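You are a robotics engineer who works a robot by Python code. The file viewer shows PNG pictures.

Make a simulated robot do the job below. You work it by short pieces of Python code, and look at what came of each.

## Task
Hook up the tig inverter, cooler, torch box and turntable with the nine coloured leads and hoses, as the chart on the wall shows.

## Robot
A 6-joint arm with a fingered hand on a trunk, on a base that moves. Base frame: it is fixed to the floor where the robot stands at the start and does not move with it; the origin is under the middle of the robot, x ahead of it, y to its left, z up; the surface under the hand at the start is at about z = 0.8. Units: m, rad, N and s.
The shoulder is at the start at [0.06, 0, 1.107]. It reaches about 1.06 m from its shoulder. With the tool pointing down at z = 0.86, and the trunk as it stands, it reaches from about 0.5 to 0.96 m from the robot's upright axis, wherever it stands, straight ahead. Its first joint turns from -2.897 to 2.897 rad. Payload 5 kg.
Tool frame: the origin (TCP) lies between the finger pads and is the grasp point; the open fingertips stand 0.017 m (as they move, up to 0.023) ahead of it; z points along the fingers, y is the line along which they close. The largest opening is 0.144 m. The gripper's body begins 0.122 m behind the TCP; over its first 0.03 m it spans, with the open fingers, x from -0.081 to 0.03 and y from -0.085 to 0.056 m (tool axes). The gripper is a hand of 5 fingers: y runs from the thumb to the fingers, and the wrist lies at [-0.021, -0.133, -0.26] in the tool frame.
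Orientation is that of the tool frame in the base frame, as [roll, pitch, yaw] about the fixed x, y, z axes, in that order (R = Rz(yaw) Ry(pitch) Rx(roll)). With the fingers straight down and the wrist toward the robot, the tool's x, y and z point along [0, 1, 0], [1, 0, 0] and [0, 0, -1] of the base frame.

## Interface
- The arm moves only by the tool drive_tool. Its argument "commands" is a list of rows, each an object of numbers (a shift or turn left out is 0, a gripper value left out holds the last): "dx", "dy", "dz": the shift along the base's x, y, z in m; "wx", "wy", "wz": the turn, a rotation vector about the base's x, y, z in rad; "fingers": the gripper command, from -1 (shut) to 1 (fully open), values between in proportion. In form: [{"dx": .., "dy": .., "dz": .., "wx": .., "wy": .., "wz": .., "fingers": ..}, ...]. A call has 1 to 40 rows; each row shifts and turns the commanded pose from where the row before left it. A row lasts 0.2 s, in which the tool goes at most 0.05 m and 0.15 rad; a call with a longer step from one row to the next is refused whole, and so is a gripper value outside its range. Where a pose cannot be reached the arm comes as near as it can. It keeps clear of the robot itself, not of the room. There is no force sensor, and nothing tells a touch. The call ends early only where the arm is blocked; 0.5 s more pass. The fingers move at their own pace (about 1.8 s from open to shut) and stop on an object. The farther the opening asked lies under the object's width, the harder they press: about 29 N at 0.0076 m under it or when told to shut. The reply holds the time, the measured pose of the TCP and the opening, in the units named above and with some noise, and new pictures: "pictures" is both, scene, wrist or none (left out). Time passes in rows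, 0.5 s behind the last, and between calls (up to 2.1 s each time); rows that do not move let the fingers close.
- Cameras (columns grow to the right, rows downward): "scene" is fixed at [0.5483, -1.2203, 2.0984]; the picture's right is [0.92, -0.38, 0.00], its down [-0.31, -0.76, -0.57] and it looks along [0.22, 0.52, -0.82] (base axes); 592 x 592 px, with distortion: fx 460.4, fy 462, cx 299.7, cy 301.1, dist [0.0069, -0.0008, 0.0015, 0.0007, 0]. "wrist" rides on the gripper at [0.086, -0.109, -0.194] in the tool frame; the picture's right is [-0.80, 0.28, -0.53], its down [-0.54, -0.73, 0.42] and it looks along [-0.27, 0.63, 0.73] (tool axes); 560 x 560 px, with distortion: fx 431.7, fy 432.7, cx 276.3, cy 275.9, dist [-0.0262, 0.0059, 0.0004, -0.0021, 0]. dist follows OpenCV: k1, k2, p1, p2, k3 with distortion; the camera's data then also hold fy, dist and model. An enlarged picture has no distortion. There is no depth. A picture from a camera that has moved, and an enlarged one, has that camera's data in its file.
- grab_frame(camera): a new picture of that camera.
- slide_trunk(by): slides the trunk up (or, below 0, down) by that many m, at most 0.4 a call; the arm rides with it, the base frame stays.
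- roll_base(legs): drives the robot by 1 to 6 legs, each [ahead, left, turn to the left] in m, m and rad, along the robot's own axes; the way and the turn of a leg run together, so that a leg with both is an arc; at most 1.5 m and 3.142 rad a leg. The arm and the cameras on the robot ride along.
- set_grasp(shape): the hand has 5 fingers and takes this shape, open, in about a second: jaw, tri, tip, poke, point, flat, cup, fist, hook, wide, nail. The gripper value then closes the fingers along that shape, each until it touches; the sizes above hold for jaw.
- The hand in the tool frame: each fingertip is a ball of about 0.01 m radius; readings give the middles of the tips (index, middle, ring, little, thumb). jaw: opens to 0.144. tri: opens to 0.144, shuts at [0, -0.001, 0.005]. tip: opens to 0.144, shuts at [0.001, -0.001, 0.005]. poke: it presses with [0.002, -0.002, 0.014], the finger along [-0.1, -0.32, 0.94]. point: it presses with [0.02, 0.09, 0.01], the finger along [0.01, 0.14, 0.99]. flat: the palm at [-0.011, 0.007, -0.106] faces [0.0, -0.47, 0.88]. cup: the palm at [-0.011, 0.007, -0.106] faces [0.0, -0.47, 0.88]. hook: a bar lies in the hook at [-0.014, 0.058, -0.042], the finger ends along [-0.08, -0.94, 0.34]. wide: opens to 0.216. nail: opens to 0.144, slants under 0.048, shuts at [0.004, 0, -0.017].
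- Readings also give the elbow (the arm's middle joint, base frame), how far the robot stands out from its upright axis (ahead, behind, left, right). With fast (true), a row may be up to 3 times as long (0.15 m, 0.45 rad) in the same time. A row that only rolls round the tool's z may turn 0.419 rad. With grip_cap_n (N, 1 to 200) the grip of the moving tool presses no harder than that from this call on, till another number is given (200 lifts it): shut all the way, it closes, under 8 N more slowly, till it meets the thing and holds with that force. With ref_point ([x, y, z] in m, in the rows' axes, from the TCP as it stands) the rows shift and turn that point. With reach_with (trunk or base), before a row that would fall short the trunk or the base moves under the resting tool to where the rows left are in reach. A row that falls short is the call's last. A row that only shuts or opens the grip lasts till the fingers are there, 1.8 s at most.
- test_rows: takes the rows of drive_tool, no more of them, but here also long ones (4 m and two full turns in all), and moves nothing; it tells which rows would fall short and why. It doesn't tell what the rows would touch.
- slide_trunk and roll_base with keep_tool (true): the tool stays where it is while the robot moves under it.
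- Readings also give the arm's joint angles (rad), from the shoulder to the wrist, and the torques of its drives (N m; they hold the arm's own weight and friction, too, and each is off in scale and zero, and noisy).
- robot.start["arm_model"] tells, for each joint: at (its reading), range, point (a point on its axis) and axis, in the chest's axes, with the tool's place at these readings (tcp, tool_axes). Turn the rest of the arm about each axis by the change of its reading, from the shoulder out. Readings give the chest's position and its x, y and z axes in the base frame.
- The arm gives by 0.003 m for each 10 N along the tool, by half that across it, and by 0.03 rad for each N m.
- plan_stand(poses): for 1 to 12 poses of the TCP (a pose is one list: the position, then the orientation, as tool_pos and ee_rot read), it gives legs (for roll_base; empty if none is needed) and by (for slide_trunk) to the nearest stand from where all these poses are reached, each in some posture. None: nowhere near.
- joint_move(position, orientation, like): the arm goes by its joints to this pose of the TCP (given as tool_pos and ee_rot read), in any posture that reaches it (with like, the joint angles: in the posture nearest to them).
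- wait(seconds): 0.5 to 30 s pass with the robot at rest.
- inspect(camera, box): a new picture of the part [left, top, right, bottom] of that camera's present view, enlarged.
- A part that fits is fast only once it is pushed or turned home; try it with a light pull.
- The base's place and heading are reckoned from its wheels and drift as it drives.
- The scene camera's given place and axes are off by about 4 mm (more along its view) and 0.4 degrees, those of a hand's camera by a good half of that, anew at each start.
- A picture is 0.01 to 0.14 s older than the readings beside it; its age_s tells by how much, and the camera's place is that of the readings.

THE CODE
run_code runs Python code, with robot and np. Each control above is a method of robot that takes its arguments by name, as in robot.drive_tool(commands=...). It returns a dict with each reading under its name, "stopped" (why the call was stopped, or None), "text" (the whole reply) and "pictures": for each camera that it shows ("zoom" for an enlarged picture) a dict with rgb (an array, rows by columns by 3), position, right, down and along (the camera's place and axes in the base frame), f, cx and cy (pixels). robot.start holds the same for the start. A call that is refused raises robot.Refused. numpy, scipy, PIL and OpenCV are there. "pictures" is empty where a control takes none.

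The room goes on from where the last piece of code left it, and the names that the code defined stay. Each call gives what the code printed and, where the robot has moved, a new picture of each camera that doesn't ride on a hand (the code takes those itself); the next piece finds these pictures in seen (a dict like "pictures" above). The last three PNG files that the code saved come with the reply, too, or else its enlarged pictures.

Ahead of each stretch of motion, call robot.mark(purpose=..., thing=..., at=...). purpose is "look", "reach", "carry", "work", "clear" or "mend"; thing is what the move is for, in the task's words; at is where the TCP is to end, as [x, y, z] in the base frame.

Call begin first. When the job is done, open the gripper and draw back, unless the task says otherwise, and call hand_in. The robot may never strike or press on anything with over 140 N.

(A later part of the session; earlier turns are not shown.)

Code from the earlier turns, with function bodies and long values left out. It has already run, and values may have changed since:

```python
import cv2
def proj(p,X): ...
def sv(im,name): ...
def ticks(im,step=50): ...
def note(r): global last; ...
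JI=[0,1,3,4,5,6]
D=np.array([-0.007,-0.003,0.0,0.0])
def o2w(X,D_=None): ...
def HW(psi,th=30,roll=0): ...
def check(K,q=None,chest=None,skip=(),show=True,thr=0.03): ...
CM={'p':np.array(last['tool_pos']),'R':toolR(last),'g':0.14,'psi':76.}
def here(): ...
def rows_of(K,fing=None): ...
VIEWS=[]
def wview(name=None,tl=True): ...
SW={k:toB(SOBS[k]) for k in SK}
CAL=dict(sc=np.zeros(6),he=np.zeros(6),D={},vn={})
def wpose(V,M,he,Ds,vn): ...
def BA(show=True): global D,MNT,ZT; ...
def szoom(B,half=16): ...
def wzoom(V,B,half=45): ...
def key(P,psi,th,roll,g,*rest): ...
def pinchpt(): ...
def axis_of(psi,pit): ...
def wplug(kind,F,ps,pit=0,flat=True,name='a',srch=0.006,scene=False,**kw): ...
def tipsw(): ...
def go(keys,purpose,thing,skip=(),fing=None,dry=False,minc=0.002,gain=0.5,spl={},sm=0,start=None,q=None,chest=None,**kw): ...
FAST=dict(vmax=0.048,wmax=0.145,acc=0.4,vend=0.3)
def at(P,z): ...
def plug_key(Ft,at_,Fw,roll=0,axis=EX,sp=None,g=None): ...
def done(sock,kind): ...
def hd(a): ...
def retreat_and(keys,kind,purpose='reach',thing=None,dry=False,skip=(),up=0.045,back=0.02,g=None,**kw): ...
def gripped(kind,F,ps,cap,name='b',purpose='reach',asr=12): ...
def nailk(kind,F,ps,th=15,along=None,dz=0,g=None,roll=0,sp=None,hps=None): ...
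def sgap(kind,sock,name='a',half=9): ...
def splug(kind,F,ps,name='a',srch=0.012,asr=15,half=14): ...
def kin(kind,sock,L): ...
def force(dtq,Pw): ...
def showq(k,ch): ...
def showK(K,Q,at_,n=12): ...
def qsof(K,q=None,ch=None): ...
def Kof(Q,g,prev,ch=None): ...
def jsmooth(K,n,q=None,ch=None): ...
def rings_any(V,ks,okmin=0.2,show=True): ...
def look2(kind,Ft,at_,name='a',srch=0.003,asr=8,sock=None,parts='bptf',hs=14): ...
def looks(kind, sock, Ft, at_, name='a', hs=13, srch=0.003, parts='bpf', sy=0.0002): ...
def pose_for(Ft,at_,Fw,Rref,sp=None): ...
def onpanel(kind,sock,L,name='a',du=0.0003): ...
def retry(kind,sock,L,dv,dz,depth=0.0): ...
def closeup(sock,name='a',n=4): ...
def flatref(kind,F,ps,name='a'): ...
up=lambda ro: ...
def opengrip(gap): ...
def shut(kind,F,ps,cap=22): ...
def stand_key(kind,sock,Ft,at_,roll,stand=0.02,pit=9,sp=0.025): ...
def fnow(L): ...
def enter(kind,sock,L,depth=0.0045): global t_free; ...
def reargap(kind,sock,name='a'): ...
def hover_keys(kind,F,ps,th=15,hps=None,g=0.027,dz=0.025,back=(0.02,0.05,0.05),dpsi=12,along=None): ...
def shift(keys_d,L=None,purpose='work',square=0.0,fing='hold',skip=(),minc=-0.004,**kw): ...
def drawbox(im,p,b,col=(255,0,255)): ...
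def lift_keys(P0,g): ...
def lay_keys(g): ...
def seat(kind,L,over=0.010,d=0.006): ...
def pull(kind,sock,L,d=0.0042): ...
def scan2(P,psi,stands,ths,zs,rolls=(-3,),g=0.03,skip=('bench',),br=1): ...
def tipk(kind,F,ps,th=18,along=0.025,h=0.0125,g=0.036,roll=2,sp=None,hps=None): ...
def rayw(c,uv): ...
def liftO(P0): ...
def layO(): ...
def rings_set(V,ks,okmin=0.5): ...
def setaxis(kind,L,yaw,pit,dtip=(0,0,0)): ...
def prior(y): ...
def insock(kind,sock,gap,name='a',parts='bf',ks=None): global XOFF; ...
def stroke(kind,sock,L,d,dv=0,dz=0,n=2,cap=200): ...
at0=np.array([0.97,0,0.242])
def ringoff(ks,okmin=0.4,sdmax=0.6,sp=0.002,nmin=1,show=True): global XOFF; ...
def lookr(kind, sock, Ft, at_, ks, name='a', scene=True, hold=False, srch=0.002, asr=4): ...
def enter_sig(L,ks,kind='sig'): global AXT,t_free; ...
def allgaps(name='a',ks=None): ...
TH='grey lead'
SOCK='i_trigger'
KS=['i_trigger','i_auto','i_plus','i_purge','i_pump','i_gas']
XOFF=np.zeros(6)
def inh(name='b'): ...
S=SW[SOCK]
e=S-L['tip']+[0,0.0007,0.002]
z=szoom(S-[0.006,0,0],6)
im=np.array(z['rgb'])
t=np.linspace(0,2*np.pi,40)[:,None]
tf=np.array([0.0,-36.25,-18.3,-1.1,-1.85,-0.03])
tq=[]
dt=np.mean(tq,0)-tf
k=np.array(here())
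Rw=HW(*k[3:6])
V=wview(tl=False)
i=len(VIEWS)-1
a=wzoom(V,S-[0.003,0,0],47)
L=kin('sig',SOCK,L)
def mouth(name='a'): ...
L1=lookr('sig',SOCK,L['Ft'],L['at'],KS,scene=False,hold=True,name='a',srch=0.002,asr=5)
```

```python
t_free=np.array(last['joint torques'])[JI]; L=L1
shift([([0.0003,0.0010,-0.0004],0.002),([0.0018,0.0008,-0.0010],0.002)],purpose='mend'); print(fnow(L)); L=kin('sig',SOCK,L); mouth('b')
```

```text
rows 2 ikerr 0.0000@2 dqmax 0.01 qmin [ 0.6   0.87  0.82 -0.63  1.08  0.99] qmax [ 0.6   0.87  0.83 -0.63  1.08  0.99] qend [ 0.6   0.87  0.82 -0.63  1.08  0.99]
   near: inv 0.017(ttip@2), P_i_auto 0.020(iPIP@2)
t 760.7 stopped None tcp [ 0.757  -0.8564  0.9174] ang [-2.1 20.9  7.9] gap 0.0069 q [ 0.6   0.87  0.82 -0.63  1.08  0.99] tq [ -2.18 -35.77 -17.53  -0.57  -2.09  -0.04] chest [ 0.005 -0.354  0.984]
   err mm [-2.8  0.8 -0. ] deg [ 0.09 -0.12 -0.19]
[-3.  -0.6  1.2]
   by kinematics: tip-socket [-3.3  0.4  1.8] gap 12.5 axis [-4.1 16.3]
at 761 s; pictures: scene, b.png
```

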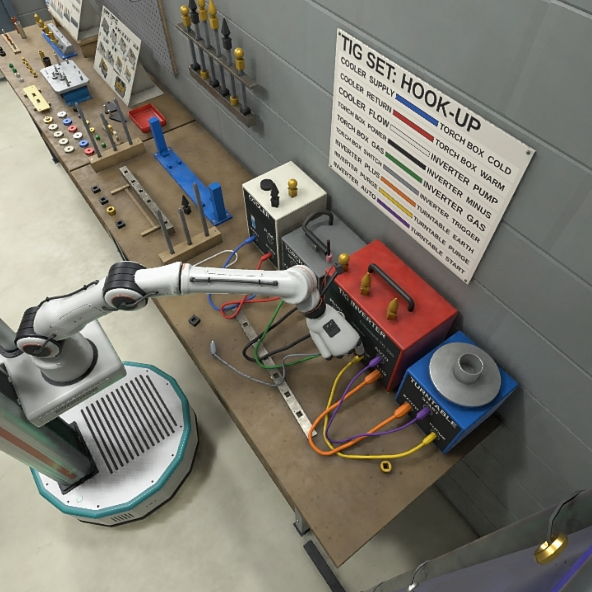

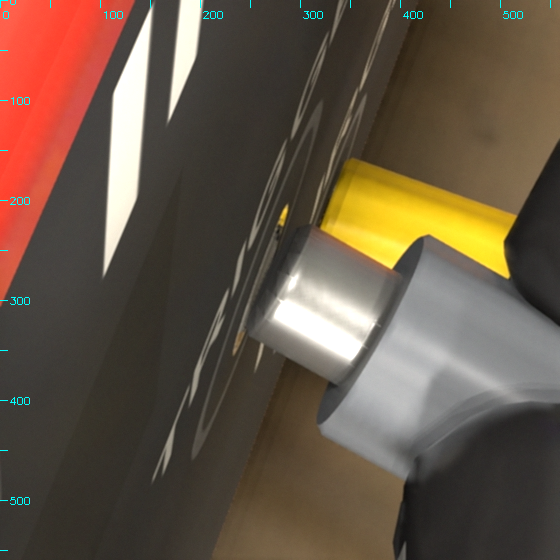

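```python
shift([([-0.0008,0.0005,0.001],0.002),([0.0,0.0011,0.0025],0.002)],purpose='mend'); print(fnow(L)); tipsw(); L=kin('sig',SOCK,L); mouth('b')
```

```text
rows 2 ikerr 0.0000@0 dqmax 0.00 qmin [ 0.59  0.87  0.82 -0.64  1.08  0.99] qmax [ 0.6   0.87  0.83 -0.63  1.09  0.99] qend [ 0.59  0.87  0.82 -0.64  1.09  0.99]
   near: inv 0.017(ttip@0), P_i_auto 0.020(iPIP@0)
t 761.4 stopped None tcp [ 0.7599 -0.8562  0.9205] ang [-1.8 20.8  7.8] gap 0.0068 q [ 0.6   0.87  0.82 -0.63  1.09  0.99] tq [ -1.4  -35.73 -17.81  -0.82  -1.77  -0.11] chest [ 0.005 -0.354  0.984]
   err mm [ 0.2 -0.2  0.6] deg [ 0.04 -0.06  0.07]
[-0.7 -1.   0.6]
   tips world [array([ 0.7595, -0.8712,  0.9354]), array([ 0.7597, -0.8418,  0.9414])] [0.0061, 0.0128, -0.0157] [0.0061, -0.0171, -0.0177]
   by kinematics: tip-socket [-0.6  0.6  4. ] gap 9.8 axis [-4.  16.3]
at 761 s; pictures: scene, b.png
```

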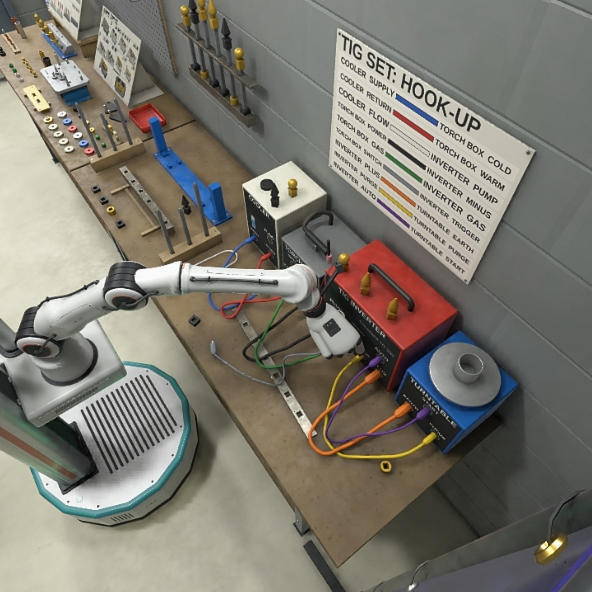

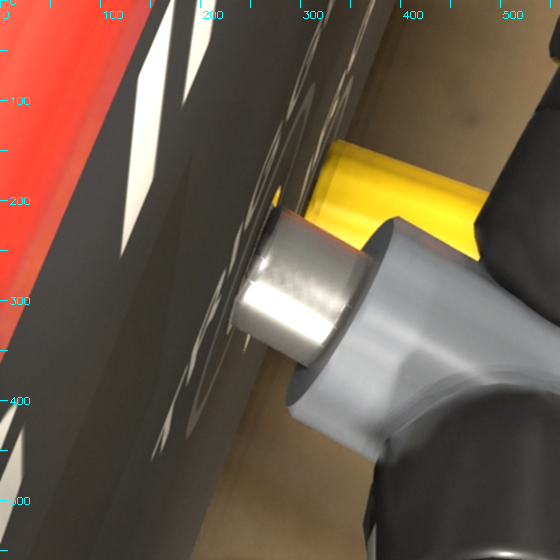

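```python
L['tip']=L['tip']+[0,-0.0008,-0.003]; L['Ft']=L['Ft']+L['Rw'].T@np.array([0,-0.0008,-0.003])
AXT=axis_of(np.radians(-1),np.radians(12))
shift([([0.0035,-0.0003,0.0],0.002)],L,square=1.0); print(fnow(L)); tipsw(); L=kin('sig',SOCK,L); mouth('b')
```

```text
rows 17 ikerr 0.0000@15 dqmax 0.01 qmin [ 0.59  0.87  0.63 -0.69  1.09  0.83] qmax [ 0.59  0.96  0.82 -0.64  1.25  0.99] qend [ 0.59  0.96  0.63 -0.69  1.25  0.83]
   near: inv 0.014(ttip@17), P_i_auto 0.022(iPIP@9), F2 0.029(cam@17)
t 765.0 stopped None tcp [ 0.7612 -0.8582  0.9231] ang [ 0.7 16.4  7.1] gap 0.0065 q [ 0.59  0.97  0.62 -0.68  1.25  0.82] tq [ -2.67 -37.28 -18.06  -0.62  -2.37   0.19] chest [ 0.005 -0.354  0.984]
   err mm [-0.8 -0.3  1.1] deg [-0.03 -0.21  0.21]
[-4.1  0.1  0. ]
   tips world [array([ 0.7634, -0.8737,  0.9373]), array([ 0.7609, -0.845 ,  0.9436])] [0.0064, 0.0136, -0.0148] [0.0051, -0.0157, -0.018]
   by kinematics: tip-socket [ 2.1 -0.4  2.4] gap 7.4 axis [-0.8 12. ]
at 765 s; pictures: scene, b.png
```

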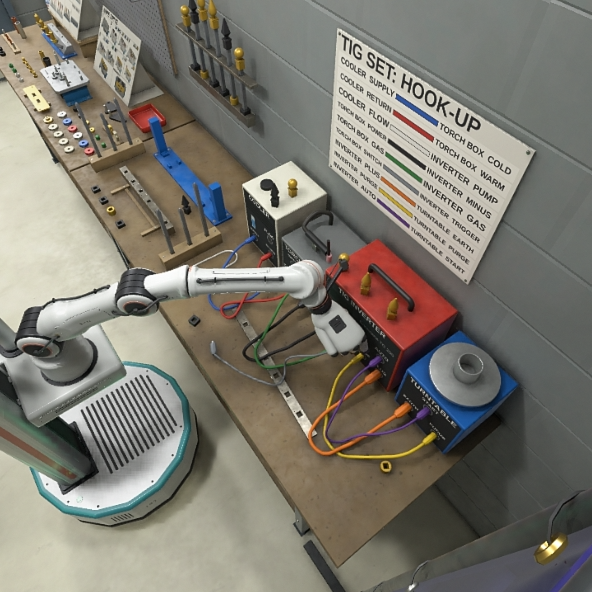

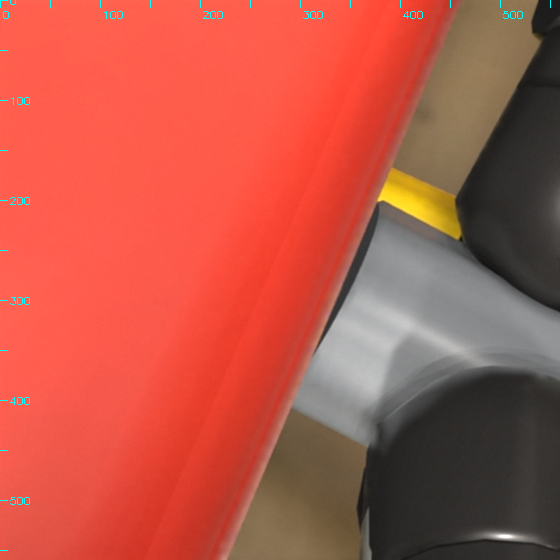

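```python
inh('a')
V=wview(tl=False); i=len(VIEWS)-1; CAL['vn'][i]=XOFF; pw,Rw,pc,_=wpose(V,MNT,CAL['he'],D,XOFF); print(pc.round(4)); F=pw+Rw@L['Ft']; p=wzoom(V,F,int(432*0.042/np.linalg.norm(F-pc))); VIEWS.pop(); CAL['vn'].pop(i,None)
im=np.array(p['rgb']); 
for u,v in proj(p,np.array([[0.785,v_,1.07] for v_ in np.arange(-0.85,-0.78,0.001)])): cv2.circle(im,(int(round(u)),int(round(v))),1,(255,255,0),-1)
sv(ticks(im),'b')
```

```text
[ 0.7887 -0.7793  1.1458]
at 765 s; pictures: a.png, b.png
```

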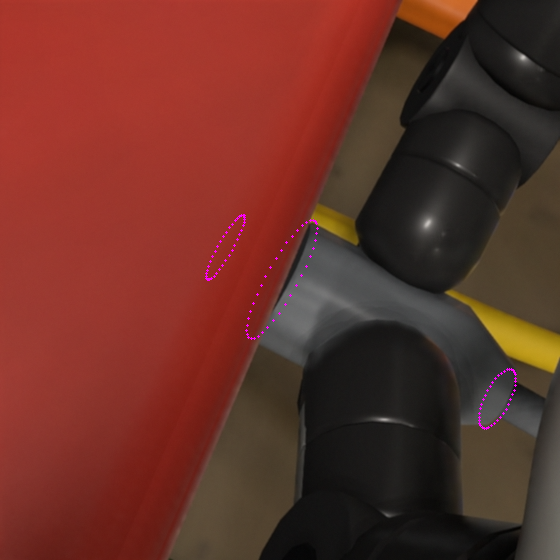

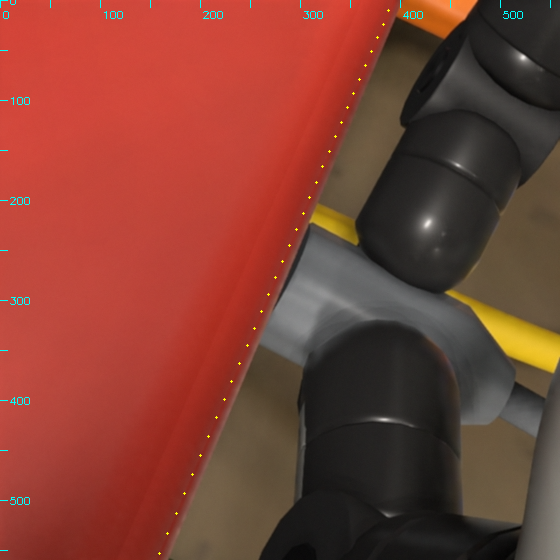

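```python
L=stroke('sig',SOCK,L,0.0074+0.006,0.0003,0.0008,n=3,cap=24); reargap('sig',SOCK,'a'); inh('b')
```

```text
rows 0 ikerr 0.0000@0 dqmax 0.00 qmin [ 0.58  1.06  0.46 -0.71  1.34  0.79] qmax [ 0.58  1.06  0.46 -0.71  1.34  0.79] qend [ 0.58  1.06  0.46 -0.71  1.34  0.79]
   near: inv 0.000(ttip@0)
t 765.9 stopped None tcp [ 0.7704 -0.8598  0.926 ] ang [ 0.6 16.3  7.1] gap 0.0063 q [ 0.58  1.06  0.46 -0.7   1.34  0.78] tq [ -6.1  -36.83 -19.2    0.53  -3.73   0.6 ] chest [ 0.003 -0.354  0.985]
   err mm [-5.  -2.2  3.2] deg [-0.02 -0.16  0.09]
   tips world [array([ 0.7703, -0.8744,  0.9394]), array([ 0.7661, -0.8449,  0.9454])] [0.004, 0.0129, -0.0146] [0.0009, -0.0172, -0.0179]
   force [-14.4   2.1   1.1]
   by kinematics: tip-socket [11.7 -1.   4.5] gap -2.3 axis [-0.9 11.9]
at 766 s; pictures: scene, a.png, b.png
```

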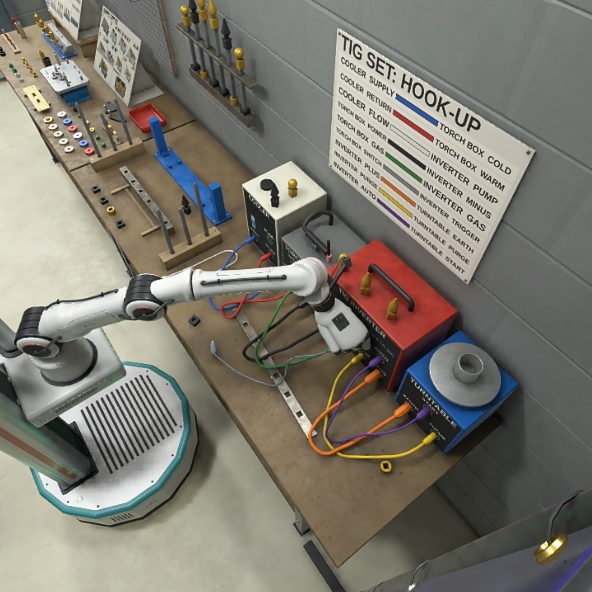

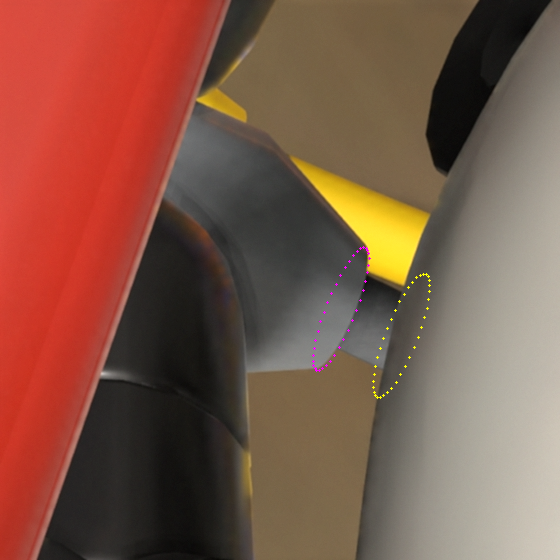

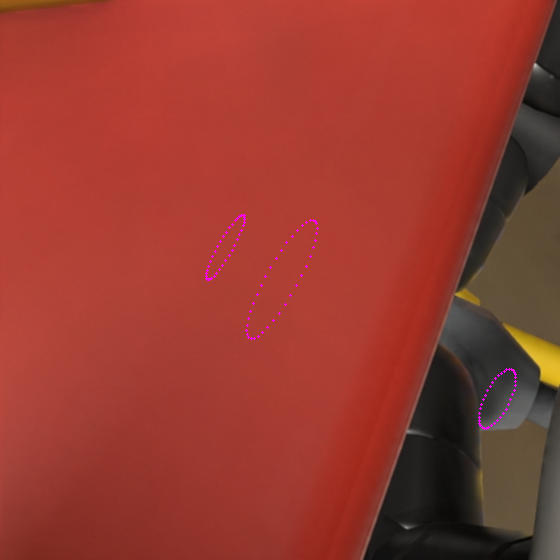

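```python
L=pull('sig',SOCK,L,d=0.0035); tipsw(); reargap('sig',SOCK,'a')
F,ps=splug('sig',[0.452,-0.568],68,'b',half=10)
scan2(at(F-0.018*hd(ps),0.0145),ps,[(0.005,-0.353,0)],(14,),(0.984,),g=0.027); scan2(at(F-0.018*hd(ps),0.0145),ps+6,[(0.005,-0.353,0)],(14,),(0.984,),g=0.027)
```

```text
rows 2 ikerr 0.0000@1 dqmax 0.07 qmin [ 0.57  1.01  0.43 -0.71  1.29  0.78] qmax [ 0.58  1.08  0.55 -0.7   1.36  0.81] qend [ 0.58  1.01  0.55 -0.7   1.29  0.81]
   near: inv 0.000(ttip@0), F2 0.023(cam@0), P_i_auto 0.023(iPIP@0), F3 0.027(cam@0)
t 766.9 stopped None tcp [ 0.769  -0.859   0.9253] ang [ 0.7 16.4  7. ] gap 0.0064 q [ 0.58  1.01  0.55 -0.69  1.29  0.8 ] tq [ -0.52 -35.19 -15.43  -0.81  -0.51  -0.41] chest [ 0.006 -0.353  0.984]
   err mm [ 2.  -1.4  2.5] deg [-0.14 -0.21  0.18]
   force [ 5.  -4.1  1.6]
   by kinematics: tip-socket [10.5 -1.   3.9] gap -1.1 axis [-0.8 12.1]
   tips world [array([ 0.7689, -0.8736,  0.9387]), array([ 0.7666, -0.8453,  0.9457])] [0.004, 0.0129, -0.0146] [0.0031, -0.0161, -0.0184]
plug face [ 0.4516 -0.5696  0.8096] psi 63.3 pitch 0.0 n [62] inl 1.00 sd mm [0.08 0.15 0.2 ] [0.2 0.2]
   (0.005, -0.353) 0.984 psi 63 th 14 ro -3 [ 0.85 -0.    2.49  1.35  0.5  -1.76] 
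   (0.005, -0.353) 0.984 psi 69 th 14 ro -3 [ 0.88  0.03  2.44  1.23  0.6  -1.8 ] 
at 767 s; pictures: scene, a.png, b.png
```

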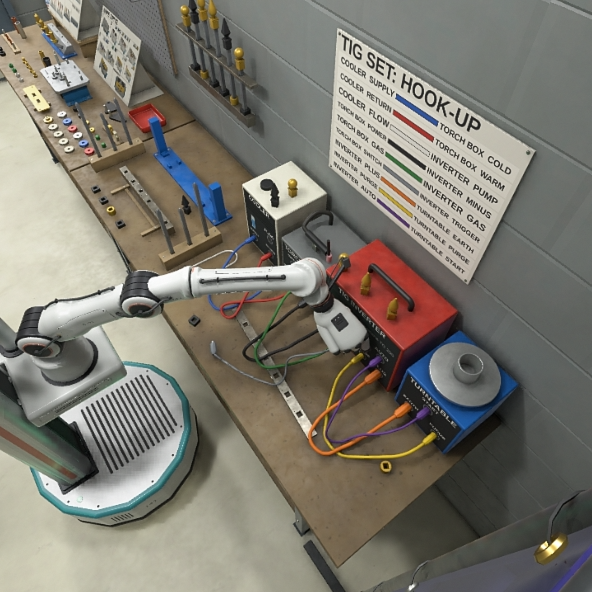

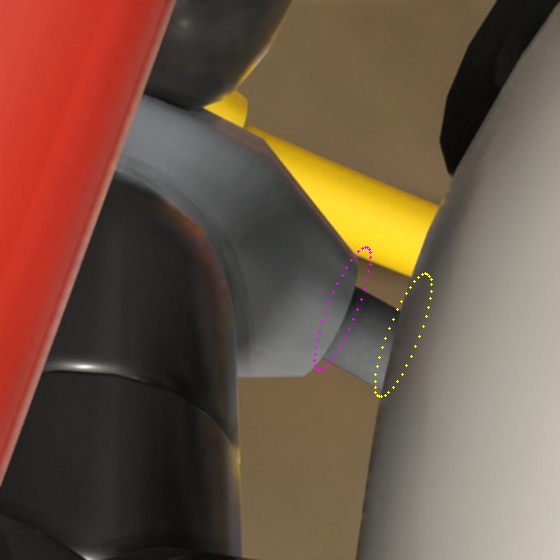

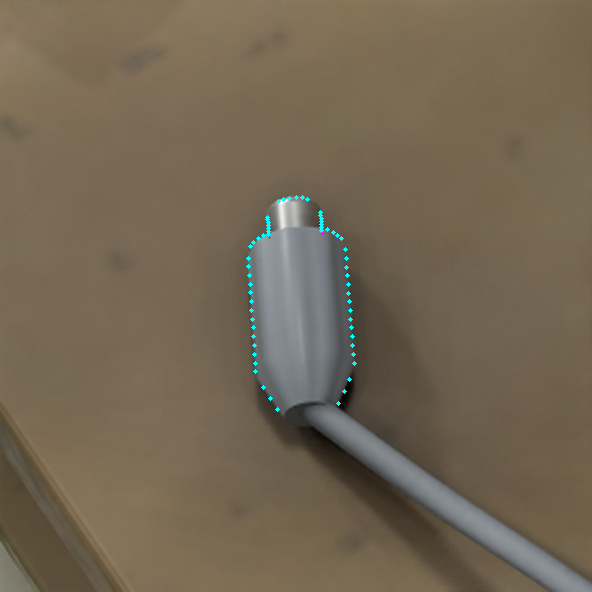

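```python
done(SOCK,'sig'); g=0.029; Pp=at(F-0.0185*hd(ps),0.0145)
kh=nailk('sig',F,ps,th=13,along=0.0185,dz=0.028,roll=-3,g=g,hps=ps+2,sp=0.02)
for keys in ([key([0.67,-0.81,1.0],14,8,7,g),key([0.56,-0.72,0.97],42,2,2,g),key([0.48,-0.63,0.905],62,7,-2,g),kh],
             [key([0.67,-0.80,1.0],16,6,6,g),key([0.57,-0.70,0.97],46,-2,0,g),key([0.485,-0.62,0.905],64,5,-3,g),kh]):
    K=retreat_and(keys,'sig',up=0.035,back=0.022,g=g,dry=True,**FAST); showK(K,go.Q,at0,n=20); print(robot.test_rows(commands=rows_of(np.vstack([here(),K]),None)[:40])['text'][:200])
```

```text
rows 16 ikerr 0.0000@0 dqmax 0.38 qmin [ 0.58 -0.09  0.54 -0.7   0.47 -1.6 ] qmax [0.85 1.01 2.46 1.15 1.3  0.8 ] qend [ 0.85 -0.07  2.46  1.15  0.53 -1.6 ]
   near: inv 0.007(ttip@0), P_i_auto 0.022(iPIP@0), F2 0.028(cam@0), F3 0.029(cam@0)
      [ 0.769 -0.859  0.925] [ 0. 16.  7.] pin [1.   0.   0.04] [ 0.58  1.01  0.54 -0.7   1.3   0.8 ]
      [ 0.76  -0.861  0.94 ] [ 0. 16.  7.] pin [1.   0.   0.04] [ 0.59  0.97  0.57 -0.69  1.3   0.79]
      [ 0.745 -0.86   0.958] [ 1. 16.  7.] pin [1.   0.02 0.03] [ 0.6   0.9   0.65 -0.68  1.29  0.76]
      [ 0.717 -0.842  0.969] [ 6. 13.  7.] pin [ 0.99  0.1  -0.02] [ 0.61  0.77  0.84 -0.65  1.23  0.7 ]
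      [ 0.681 -0.816  0.977] [12.  9.  7.] pin [ 0.97  0.22 -0.08] [ 0.61  0.62  1.05 -0.61  1.16  0.59]
      [ 0.648 -0.792  0.976] [19.  7.  6.] pin [ 0.93  0.34 -0.12] [ 0.62  0.49  1.26 -0.57  1.06  0.5 ]
      [ 0.619 -0.769  0.969] [27.  5.  5.] pin [ 0.88  0.45 -0.15] [ 0.63  0.37  1.45 -0.5   0.93  0.4 ]
      [ 0.589 -0.745  0.96 ] [34.  4.  3.] pin [ 0.81  0.56 -0.18] [ 0.64  0.25  1.63 -0.42  0.8   0.28]
      [ 0.559 -0.718  0.947] [42.  3.  2.] pin [ 0.73  0.66 -0.19] [ 0.65  0.14  1.81 -0.29  0.67  0.11]
      [ 0.53  -0.689  0.929] [49.  4.  1.] pin [ 0.64  0.75 -0.18] [ 0.68  0.04  1.99 -0.06  0.55 -0.15]
      [ 0.504 -0.659  0.907] [56.  5. -1.] pin [ 0.56  0.82 -0.15] [ 0.72 -0.04  2.14  0.27  0.48 -0.53]
      [ 0.486 -0.637  0.889] [60.  7. -2.] pin [ 0.5   0.86 -0.12] [ 0.76 -0.07  2.24  0.54  0.47 -0.85]
      [ 0.476 -0.625  0.876] [62.  8. -2.] pin [ 0.47  0.88 -0.1 ] [ 0.78 -0.09  2.29  0.68  0.47 -1.03]
      [ 0.467 -0.615  0.863] [63.  9. -2.] pin [ 0.45  0.89 -0.08] [ 0.8  -0.09  2.34  0.81  0.48 -1.18]
      [ 0.46  -0.605  0.849] [64. 10. -3.] pin [ 0.44  0.89 -0.06] [ 0.81 -0.09  2.39  0.94  0.49 -1.33]
      [ 0.452 -0.595  0.835] [65. 12. -3.] pin [ 0.43  0.9  -0.04] [ 0.83 -0.08  2.43  1.05  0.51 -1.47]
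      [ 0.445 -0.586  0.822] [65. 13. -3.] pin [ 0.42  0.91 -0.02] [ 0.85 -0.07  2.46  1.15  0.53 -1.6 ]
      [ 0.445 -0.586  0.822] [65. 13. -3.] pin [ 0.42  0.91 -0.02] [ 0.85 -0.07  2.46  1.15  0.53 -1.6 ]
every row is in reach
fingertips at the last pose, as now bent (base frame): [[0.578, -0.477, 0.838], [0.553, -0.504, 0.9], [0.545, -0.528, 0.904], [0.54, -0.546, 0.907], [0.548, -0.473, 0.839]]
rows 16 ikerr 0.0000@2 dqmax 0.41 qmin [ 0.58 -0.1   0.54 -0.7   0.43 -1.6 ] qmax [0.85 1.01 2.46 1.15 1.3  0.8 ] qend [ 0.85 -0.07  2.46  1.15  0.53 -1.6 ]
   near: inv 0.007(ttip@0), P_i_auto 0.022(iPIP@0), F2 0.028(cam@0), F3 0.029(cam@0)
      [ 0.769 -0.859  0.925] [ 0. 16.  7.] pin [1.   0.   0.04] [ 0.58  1.01  0.54 -0.7   1.3   0.8 ]
      [ 0.759 -0.861  0.94 ] [ 0. 16.  7.] pin [1.   0.   0.04] [ 0.59  0.97  0.57 -0.69  1.3   0.79]
      [ 0.744 -0.859  0.959] [ 1. 16.  7.] pin [1.   0.02 0.03] [ 0.6   0.9   0.65 -0.68  1.29  0.76]
      [ 0.717 -0.839  0.968] [ 6. 12.  7.] pin [ 0.99  0.11 -0.03] [ 0.6   0.77  0.84 -0.66  1.24  0.69]
      [ 0.686 -0.812  0.976] [13.  8.  6.] pin [ 0.97  0.23 -0.1 ] [ 0.6   0.63  1.04 -0.64  1.17  0.59]
      [ 0.656 -0.787  0.977] [20.  5.  5.] pin [ 0.92  0.35 -0.15] [ 0.59  0.5   1.23 -0.62  1.08  0.51]
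      [ 0.63  -0.762  0.971] [27.  3.  4.] pin [ 0.87  0.46 -0.19] [ 0.59  0.38  1.42 -0.57  0.96  0.43]
      [ 0.605 -0.738  0.964] [35.  1.  2.] pin [ 0.79  0.56 -0.23] [ 0.59  0.27  1.6  -0.52  0.83  0.34]
      [ 0.578 -0.712  0.953] [43. -0.  1.] pin [ 0.71  0.66 -0.25] [ 0.59  0.16  1.77 -0.44  0.7   0.22]
      [ 0.547 -0.683  0.935] [50.  0. -1.] pin [ 0.62  0.74 -0.24] [ 0.62  0.05  1.96 -0.24  0.55  0.01]
      [ 0.518 -0.654  0.913] [57.  2. -2.] pin [ 0.54  0.81 -0.2 ] [ 0.66 -0.04  2.13  0.11  0.44 -0.36]
      [ 0.495 -0.631  0.893] [61.  4. -3.] pin [ 0.48  0.86 -0.17] [ 0.71 -0.09  2.24  0.47  0.43 -0.78]
      [ 0.482 -0.619  0.879] [63.  6. -3.] pin [ 0.45  0.88 -0.14] [ 0.74 -0.1   2.3   0.66  0.44 -1.  ]
      [ 0.472 -0.61   0.865] [64.  8. -3.] pin [ 0.44  0.89 -0.11] [ 0.77 -0.1   2.35  0.8   0.45 -1.17]
      [ 0.463 -0.602  0.851] [65.  9. -3.] pin [ 0.43  0.9  -0.08] [ 0.79 -0.1   2.39  0.94  0.47 -1.32]
      [ 0.453 -0.593  0.836] [65. 11. -3.] pin [ 0.42  0.9  -0.05] [ 0.82 -0.08  2.43  1.05  0.5  -1.47]
      [ 0.445 -0.586  0.822] [65. 13. -3.] pin [ 0.42  0.91 -0.02] [ 0.85 -0.07  2.46  1.15  0.53 -1.6 ]
      [ 0.445 -0.586  0.822] [65. 13. -3.] pin [ 0.42  0.91 -0.02] [ 0.85 -0.07  2.46  1.15  0.53 -1.6 ]
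every row is in reach
fingertips at the last pose, as now bent (base frame): [[0.578, -0.477, 0.838], [0.553, -0.504, 0.9], [0.545, -0.528, 0.904], [0.54, -0.546, 0.907], [0.548, -0.473, 0.839]]
at 767 s; pictures: scene
```

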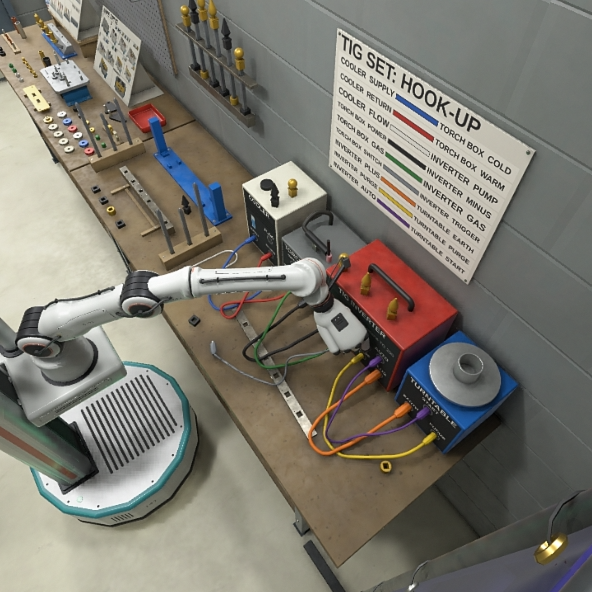

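```python
keys=[key([0.67,-0.81,1.0],14,8,7,g),key([0.56,-0.72,0.97],42,2,2,g,0.03),key([0.48,-0.63,0.905],62,7,-2,g,0.022),kh]
retreat_and(keys,'sig',up=0.035,back=0.022,g=g,**FAST); XOFF=np.zeros(6)
im=sgap('sig','i_trigger','b')
o=wplug('sig',F,ps,name='a',srch=0.005,parts='bpf'); VIEWS.pop(); print('scene-wrist',((F-o[0])*1000).round(1))
```

```text
rows 21 ikerr 0.0000@2 dqmax 0.20 qmin [ 0.58 -0.09  0.54 -0.7   0.47 -1.6 ] qmax [0.85 1.01 2.46 1.15 1.3  0.8 ] qend [ 0.85 -0.07  2.46  1.15  0.53 -1.6 ]
   near: inv 0.007(ttip@0), P_i_auto 0.022(iPIP@0), F2 0.028(cam@0), F3 0.029(cam@0)
t 768.3 stopped None tcp [ 0.7687 -0.8591  0.9257] ang [ 0.6 16.2  7.1] gap 0.0246 q [ 0.58  1.02  0.52 -0.7   1.31  0.79] tq [  0.13 -38.51 -17.37  -1.21  -1.96  -0.12] chest [ 0.005 -0.353  0.984]
   err mm [-0.2 -0.1  0.4] deg [-0.02  0.01  0.09]
rows 21 ikerr 0.0000@12 dqmax 0.20 qmin [ 0.58 -0.09  0.53 -0.7   0.47 -1.6 ] qmax [0.85 1.02 2.46 1.15 1.31 0.8 ] qend [ 0.85 -0.06  2.46  1.15  0.53 -1.6 ]
   near: inv 0.007(itip@0), P_i_auto 0.022(iPIP@0), F2 0.028(cam@0), F3 0.029(cam@0)
t 773.6 stopped None tcp [ 0.4461 -0.5853  0.8197] ang [65.  12.9 -3.2] gap 0.0304 q [ 0.85 -0.06  2.46  1.17  0.52 -1.61] tq [  0.07 -14.55 -14.52   1.04   0.78  -0.01] chest [ 0.005 -0.351  0.985]
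   err mm [ 1.5  0.2 -1.9] deg [-0.2  -0.08 -0.26]
   scene gap i_trigger 1.4 mm
plug face [ 0.4517 -0.5679  0.8095] psi 63.5 pitch 0.0 n [47] inl 0.87 sd mm [0.1  0.09 0.2 ] [0.2 0.2]
   in tool: face [ 0.0156 -0.0021  0.0148] axis [0.974 0.028 0.224] pinch pt [-0.0064 -0.0027  0.028 ] along 0.0195 tool [ 0.4453 -0.5854  0.8206]
scene-wrist [-0.  -1.6  0.1]
at 774 s; pictures: scene, b.png, a.png
```

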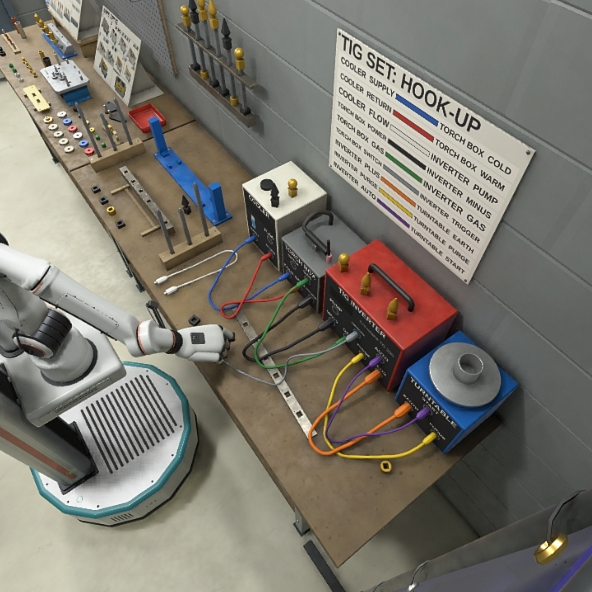

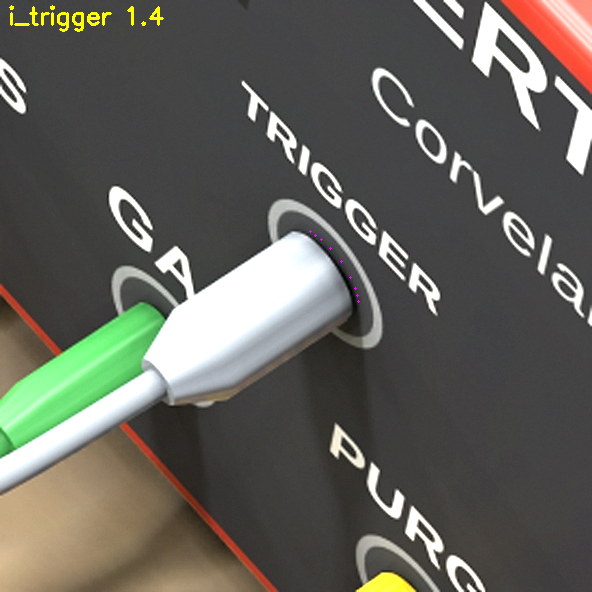

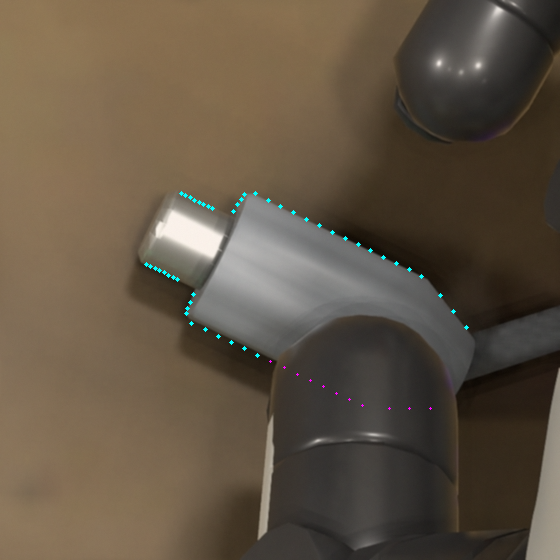

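```python
F,ps=o[0],o[1]; CM['g']=0.029
k=nailk('sig',F,ps,th=14,along=0.0185,dz=0.003,roll=-3,sp=0.008,g=0.029); k[:2]=np.array(k[:2])+0.001*hd(ps-90)[:2]
t0=np.array(last['joint torques'])[JI]
go([k],'reach',TH,skip=['bench'],gain=0.2,minc=-0.002,spl=dict(acc=0.3,vend=0.1)); tipsw(); print('   touch',force(np.array(last['joint torques'])[JI]-t0,pinchpt())[0])
Ft,at_=gripped('sig',F,ps,22)
SOCK='t_switch'; RO=8; g=CM['g']; P=pinchpt()
via=[key(P+[0.006,0.0,0.04],62,11,-2,g,0.02),key([0.53,-0.58,0.925],44,5,0,g,0.025),key([0.62,-0.555,0.975],20,14,5,g,0.035),key([0.69,-0.545,0.962],5,25,7,g,0.03)]
ks=stand_key('sig',SOCK,Ft,at_,RO,stand=0.02,pit=14,sp=0.018)
K=go(via+[ks],'carry',TH,fing='hold',skip=['bench'],spl=dict(acc=0.35,vend=0.15,wmax=0.145),dry=True); showK(K,go.Q,at_,n=24)
```

```text
rows 4 ikerr 0.0000@0 dqmax 0.05 qmin [ 0.85 -0.05  2.46  1.17  0.5  -1.77] qmax [ 0.85  0.    2.48  1.36  0.52 -1.62] qend [ 0.85  0.    2.48  1.36  0.5  -1.77]
   near: 
t 774.9 stopped None tcp [ 0.445  -0.584   0.7965] ang [63.5 14.1 -2.6] gap 0.0304 q [ 0.85  0.    2.48  1.32  0.51 -1.74] tq [ -0.6  -14.73 -13.56   1.02   1.    -0.11] chest [ 0.005 -0.351  0.985]
   err mm [-0.7  0.1 -0.1] deg [0.26 0.27 0.03]
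   tips world [array([ 0.4666, -0.5958,  0.8139]), array([ 0.4205, -0.5734,  0.8136])] [0.0031, 0.0254, -0.016] [0.0031, -0.0259, -0.0181]
   touch [ 0.8 -1.5 -0.2]
t 776.4 stopped None tcp [ 0.4451 -0.584   0.7966] ang [63.5 14.1 -2.6] gap 0.0119 q [ 0.85  0.    2.48  1.32  0.51 -1.74] tq [ -0.01 -14.57 -13.47   1.08   1.07  -0.05] chest [ 0.005 -0.351  0.985]
   tips [0.0045, 0.0143, -0.0162] [0.0024, -0.0199, -0.0178]
   tips world [array([ 0.4574, -0.5897,  0.8141]), array([ 0.4257, -0.5766,  0.8135])] [0.0045, 0.0143, -0.0162] [0.0024, -0.0199, -0.0178]
plug face [ 0.4496 -0.5671  0.8094] psi 65.0 pitch 0.0 n [53] inl 0.87 sd mm [0.11 0.09 0.19] [0.2 0.2]
   in tool: face [ 0.0197 -0.0027 -0.0077] axis [ 0.97  -0.026  0.242] pinch pt [-0.0014 -0.0022  0.0053] along 0.0187 tool [ 0.4448 -0.584   0.7973]
rows 17 ikerr 0.0000@1 dqmax 0.55 qmin [ 0.17 -0.14  1.68 -0.92  0.3  -1.77] qmax [0.85 0.35 2.48 1.35 0.83 1.83] qend [ 0.17  0.35  1.68 -0.92  0.83  1.83]
   near: P_t_gas 0.015(iDIP@17)
      [ 0.446 -0.584  0.797] [63. 14. -3.] pin [ 0.42  0.91 -0.  ] [ 0.85  0.01  2.48  1.35  0.5  -1.77]
      [ 0.448 -0.584  0.812] [63. 13. -3.] pin [ 0.43  0.9  -0.02] [ 0.82 -0.04  2.47  1.24  0.47 -1.61]
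      [ 0.452 -0.585  0.831] [62. 11. -2.] pin [ 0.45  0.89 -0.05] [ 0.78 -0.1   2.46  1.07  0.43 -1.37]
      [ 0.466 -0.584  0.85 ] [58. 10. -2.] pin [ 0.5   0.86 -0.07] [ 0.71 -0.13  2.42  0.81  0.35 -0.99]
      [ 0.485 -0.583  0.867] [54.  8. -1.] pin [ 0.56  0.82 -0.1 ] [ 0.62 -0.14  2.38  0.4   0.3  -0.45]
      [ 0.503 -0.582  0.883] [50.  7. -1.] pin [ 0.62  0.78 -0.12] [ 0.55 -0.13  2.31 -0.07  0.34  0.09]
      [ 0.522 -0.58   0.899] [45.  7. -0.] pin [ 0.68  0.72 -0.13] [ 0.48 -0.11  2.24 -0.36  0.43  0.44]
      [ 0.545 -0.575  0.915] [40.  7.  1.] pin [ 0.75  0.66 -0.12] [ 0.41 -0.07  2.16 -0.54  0.55  0.67]
      [ 0.569 -0.569  0.929] [34.  9.  2.] pin [ 0.81  0.58 -0.09] [ 0.36 -0.03  2.07 -0.62  0.65  0.83]
      [ 0.592 -0.562  0.941] [28. 11.  3.] pin [ 0.87  0.49 -0.05] [ 0.32  0.01  2.   -0.67  0.74  0.96]
      [ 0.615 -0.556  0.95 ] [22. 14.  5.] pin [ 0.92  0.4  -0.  ] [ 0.29  0.05  1.93 -0.71  0.8   1.09]
      [ 0.636 -0.551  0.953] [17. 16.  5.] pin [0.95 0.32 0.04] [ 0.26  0.09  1.88 -0.74  0.83  1.22]
      [ 0.657 -0.548  0.951] [13. 19.  6.] pin [0.97 0.23 0.1 ] [ 0.24  0.13  1.85 -0.78  0.83  1.37]
      [ 0.678 -0.545  0.948] [ 8. 23.  7.] pin [0.98 0.15 0.15] [ 0.21  0.18  1.82 -0.82  0.83  1.52]
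      [ 0.698 -0.543  0.942] [ 5. 25.  7.] pin [0.98 0.09 0.19] [ 0.19  0.22  1.78 -0.87  0.83  1.65]
      [ 0.714 -0.544  0.934] [ 3. 26.  7.] pin [0.98 0.05 0.21] [ 0.18  0.27  1.75 -0.89  0.83  1.73]
      [ 0.73  -0.544  0.925] [ 2. 27.  8.] pin [0.97 0.02 0.23] [ 0.18  0.32  1.71 -0.91  0.83  1.78]
      [ 0.742 -0.545  0.919] [ 0. 28.  8.] pin [ 0.97 -0.    0.24] [ 0.17  0.35  1.68 -0.92  0.83  1.83]
      [ 0.742 -0.545  0.919] [ 0. 28.  8.] pin [ 0.97 -0.    0.24] [ 0.17  0.35  1.68 -0.92  0.83  1.83]
at 776 s; pictures: scene, b.png
```

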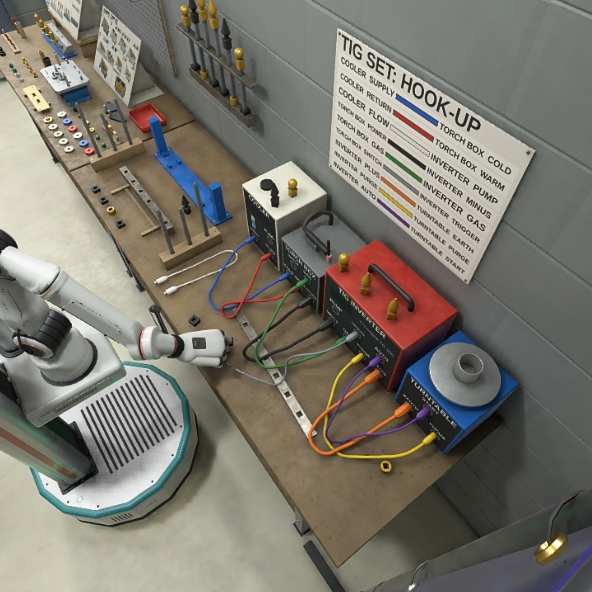

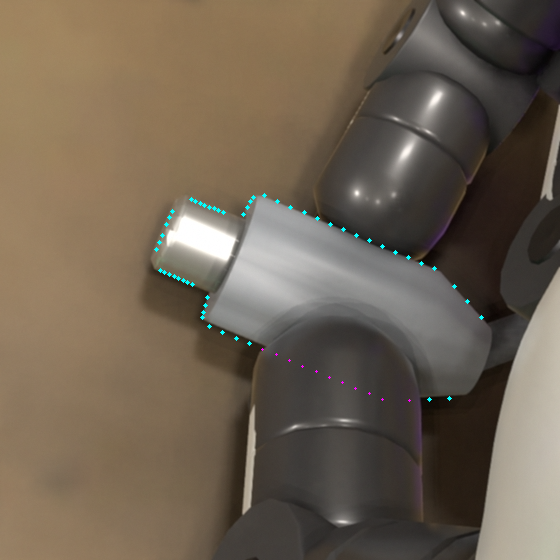

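```python
via=[key(P+[0.004,-0.006,0.045],64,10,-1,g,0.02),key([0.475,-0.625,0.95],58,3,2,g,0.028),key([0.54,-0.61,1.03],38,6,4,g,0.035),key([0.63,-0.565,1.02],14,18,6,g,0.035),key([0.695,-0.546,0.968],3,26,8,g,0.028)]
K=go(via+[ks],'carry',TH,fing='hold',skip=['bench'],spl=dict(acc=0.35,vend=0.15,wmax=0.145),dry=True); showK(K,go.Q,at_,n=24)
```

```text
rows 20 ikerr 0.0000@1 dqmax 0.27 qmin [ 0.17 -0.16  1.68 -0.92  0.47 -1.77] qmax [0.85 0.35 2.48 1.35 0.93 1.83] qend [ 0.17  0.35  1.68 -0.92  0.83  1.83]
   near: P_t_gas 0.015(iDIP@20)
      [ 0.446 -0.584  0.797] [63. 14. -3.] pin [ 0.42  0.91 -0.  ] [ 0.85  0.01  2.48  1.35  0.5  -1.77]
      [ 0.447 -0.586  0.812] [64. 13. -2.] pin [ 0.42  0.91 -0.03] [ 0.83 -0.04  2.46  1.21  0.48 -1.6 ]
      [ 0.448 -0.59   0.831] [64. 11. -1.] pin [ 0.42  0.91 -0.05] [ 0.81 -0.08  2.43  1.01  0.47 -1.39]
      [ 0.452 -0.595  0.852] [63.  9. -1.] pin [ 0.43  0.9  -0.08] [ 0.78 -0.12  2.39  0.79  0.47 -1.15]
      [ 0.458 -0.605  0.877] [62.  7.  0.] pin [ 0.45  0.89 -0.12] [ 0.75 -0.14  2.34  0.54  0.49 -0.88]
      [ 0.465 -0.614  0.902] [60.  5.  1.] pin [ 0.47  0.87 -0.15] [ 0.72 -0.15  2.27  0.31  0.53 -0.65]
      [ 0.476 -0.62   0.926] [57.  4.  2.] pin [ 0.51  0.84 -0.17] [ 0.69 -0.16  2.2   0.11  0.58 -0.42]
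      [ 0.492 -0.621  0.954] [52.  4.  3.] pin [ 0.58  0.8  -0.17] [ 0.63 -0.15  2.12 -0.1   0.66 -0.16]
      [ 0.513 -0.616  0.98 ] [46.  5.  3.] pin [ 0.66  0.73 -0.16] [ 0.57 -0.13  2.03 -0.27  0.75  0.09]
      [ 0.534 -0.609  0.998] [40.  6.  4.] pin [ 0.74  0.66 -0.13] [ 0.51 -0.1   1.96 -0.4   0.83  0.29]
      [ 0.555 -0.601  1.008] [34.  8.  4.] pin [ 0.81  0.58 -0.1 ] [ 0.46 -0.07  1.9  -0.48  0.88  0.48]
      [ 0.577 -0.59   1.008] [28. 11.  5.] pin [ 0.87  0.5  -0.05] [ 0.41 -0.04  1.87 -0.55  0.91  0.67]
      [ 0.599 -0.579  1.006] [23. 14.  5.] pin [ 0.91  0.41 -0.  ] [ 0.36 -0.    1.85 -0.61  0.92  0.86]
      [ 0.621 -0.569  1.002] [17. 17.  6.] pin [0.95 0.31 0.05] [ 0.31  0.04  1.83 -0.68  0.93  1.05]
      [ 0.643 -0.56   0.992] [13. 19.  6.] pin [0.97 0.23 0.09] [ 0.27  0.08  1.81 -0.73  0.92  1.23]
      [ 0.665 -0.553  0.978] [ 9. 22.  7.] pin [0.98 0.16 0.14] [ 0.24  0.13  1.8  -0.77  0.89  1.4 ]
      [ 0.686 -0.547  0.961] [ 5. 24.  8.] pin [0.98 0.09 0.18] [ 0.21  0.18  1.78 -0.82  0.87  1.56]
      [ 0.703 -0.545  0.948] [ 3. 26.  8.] pin [0.98 0.05 0.21] [ 0.19  0.23  1.76 -0.86  0.85  1.67]
      [ 0.717 -0.544  0.938] [ 2. 27.  8.] pin [0.97 0.03 0.22] [ 0.18  0.27  1.74 -0.88  0.84  1.74]
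      [ 0.731 -0.545  0.927] [ 1. 27.  8.] pin [0.97 0.01 0.23] [ 0.17  0.32  1.71 -0.91  0.83  1.79]
      [ 0.742 -0.545  0.919] [ 0. 28.  8.] pin [ 0.97 -0.    0.24] [ 0.17  0.35  1.68 -0.92  0.83  1.83]
      [ 0.742 -0.545  0.919] [ 0. 28.  8.] pin [ 0.97 -0.    0.24] [ 0.17  0.35  1.68 -0.92  0.83  1.83]
at 776 s; pictures: none, as the robot has not moved
```

```python
go(via+[ks],'carry',TH,fing='hold',skip=['bench'],spl=dict(acc=0.35,vend=0.15,wmax=0.145)); tipsw()
KS=['t_switch','t_gas','t_cold','t_warm','t_power','i_pump','i_minus']
V=wview(tl=False); rings_set(V,KS)
if len(V['rings'])>=2: BA()
else: VIEWS.pop()
XOFF=np.zeros(6)
L=lookr('sig',SOCK,Ft,at_,KS,name='b',srch=0.004,asr=10)
for ro in (6,8,10): print(ro,end=' '); check([np.array(plug_key(L['Ft'],L['at'],SW[SOCK]+[0.004,0,0],ro,axis=axis_of(0,np.radians(2)))[:7])])
```

```text
rows 20 ikerr 0.0000@1 dqmax 0.27 qmin [ 0.17 -0.16  1.68 -0.92  0.47 -1.77] qmax [0.85 0.35 2.48 1.35 0.93 1.83] qend [ 0.17  0.35  1.68 -0.92  0.83  1.83]
   near: P_t_gas 0.015(iDIP@20)
t 781.4 stopped None tcp [ 0.7418 -0.5453  0.9204] ang [ 0.7 28.1  7.9] gap 0.0113 q [ 0.17  0.35  1.68 -0.92  0.82  1.82] tq [  0.16 -26.34 -16.69  -1.51  -1.14  -0.1 ] chest [ 0.005 -0.352  0.983]
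   err mm [ 0.  -0.2  1.5] deg [-0.2  -0.17  0.17]
   tips world [array([ 0.7383, -0.5618,  0.9347]), array([ 0.7358, -0.5303,  0.9401])] [0.0045, 0.0143, -0.0162] [0.003, -0.0177, -0.0181]
   t_switch [0.  1.5 1.8] 0.0147 1.0 0.04 True
   t_gas [0.  1.9 1.9] 0.0147 0.78 0.05 True
   t_cold [0.  1.2 2.2] 0.0147 0.78 0.03 True
   t_warm [0.  1.7 2.6] 0.0146 0.78 0.03 True
   t_power [0.  2.1 2.5] 0.0147 0.69 0.32 False
   i_pump [0.  3.  2.2] 0.0146 1.0 0.04 True
   i_minus [0.  2.8 2.7] 0.0148 0.72 0.28 False
rms 0.46 views 23 scene [12.9  7.6 -9.6  0.4  2.5  0.4] 
he [ 1.2  1.9  0.1  1.5 -3.4  0.6] +- [0.6 0.3 1.  0.6 0.4 0.9] D [ -7.6 -10.1   0.   -2.2] rows 0.8599 0.9349 ZT 0.8002 +- 0.0011 span 0.8842
      t_switch [0.  0.8 1.1] 0.0147 1.0 0.04 True
      t_gas [0.  1.  1.1] 0.0148 0.78 0.05 True
      t_cold [0.  0.6 1.3] 0.0148 0.78 0.03 True
      t_warm [0.  0.9 1.5] 0.0147 0.78 0.03 True
      t_power [0.  1.1 1.4] 0.0148 0.72 0.34 False
      i_pump [0.  1.6 1.4] 0.0147 1.0 0.04 True
      i_minus [0.  1.4 1.6] 0.0149 0.72 0.29 False
   rings ['t_switch', 't_gas', 't_cold', 't_warm', 'i_pump'] shift [-0.2 -0.6 -0.5] res 0.3
plug face [ 0.7556 -0.5464  0.9359] psi -0.5 pitch 13.0 n [52, 34] inl 0.95 sd mm [0.05 0.04 0.1 ] [0.2 0.4]
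   tip-socket mm [-20.   -1.9   3.2] | in tool [ 0.0199 -0.002  -0.0071] [ 0.966 -0.012  0.26 ] th 15.0 e 5.7 along 19.1 | tool-cmd [-0.3 -0.8  0.4]
6 rows 0 ikerr 0.0000@0 dqmax 0.00 qmin [ 0.13  0.54  1.35 -0.94  1.18  1.5 ] qmax [ 0.13  0.54  1.35 -0.94  1.18  1.5 ] qend [ 0.13  0.54  1.35 -0.94  1.18  1.5 ]
   near: tbox 0.004(ttip@0), P_t_gas 0.011(iPIP@0), F1 0.012(cam@0), cooler 0.025(tIP@0)
8 rows 0 ikerr 0.0000@0 dqmax 0.00 qmin [ 0.15  0.54  1.34 -0.89  1.18  1.47] qmax [ 0.15  0.54  1.34 -0.89  1.18  1.47] qend [ 0.15  0.54  1.34 -0.89  1.18  1.47]
   near: tbox 0.004(ttip@0), P_t_gas 0.008(iPIP@0), F1 0.020(cam@0), cooler 0.026(tIP@0)
10 rows 0 ikerr 0.0000@0 dqmax 0.00 qmin [ 0.16  0.54  1.32 -0.84  1.18  1.44] qmax [ 0.16  0.54  1.32 -0.84  1.18  1.44] qend [ 0.16  0.54  1.32 -0.84  1.18  1.44]
   near: tbox 0.004(ttip@0), P_t_gas 0.006(iPIP@0), cooler 0.026(tIP@0), F1 0.028(cam@0)
at 781 s; pictures: scene, b.png
```

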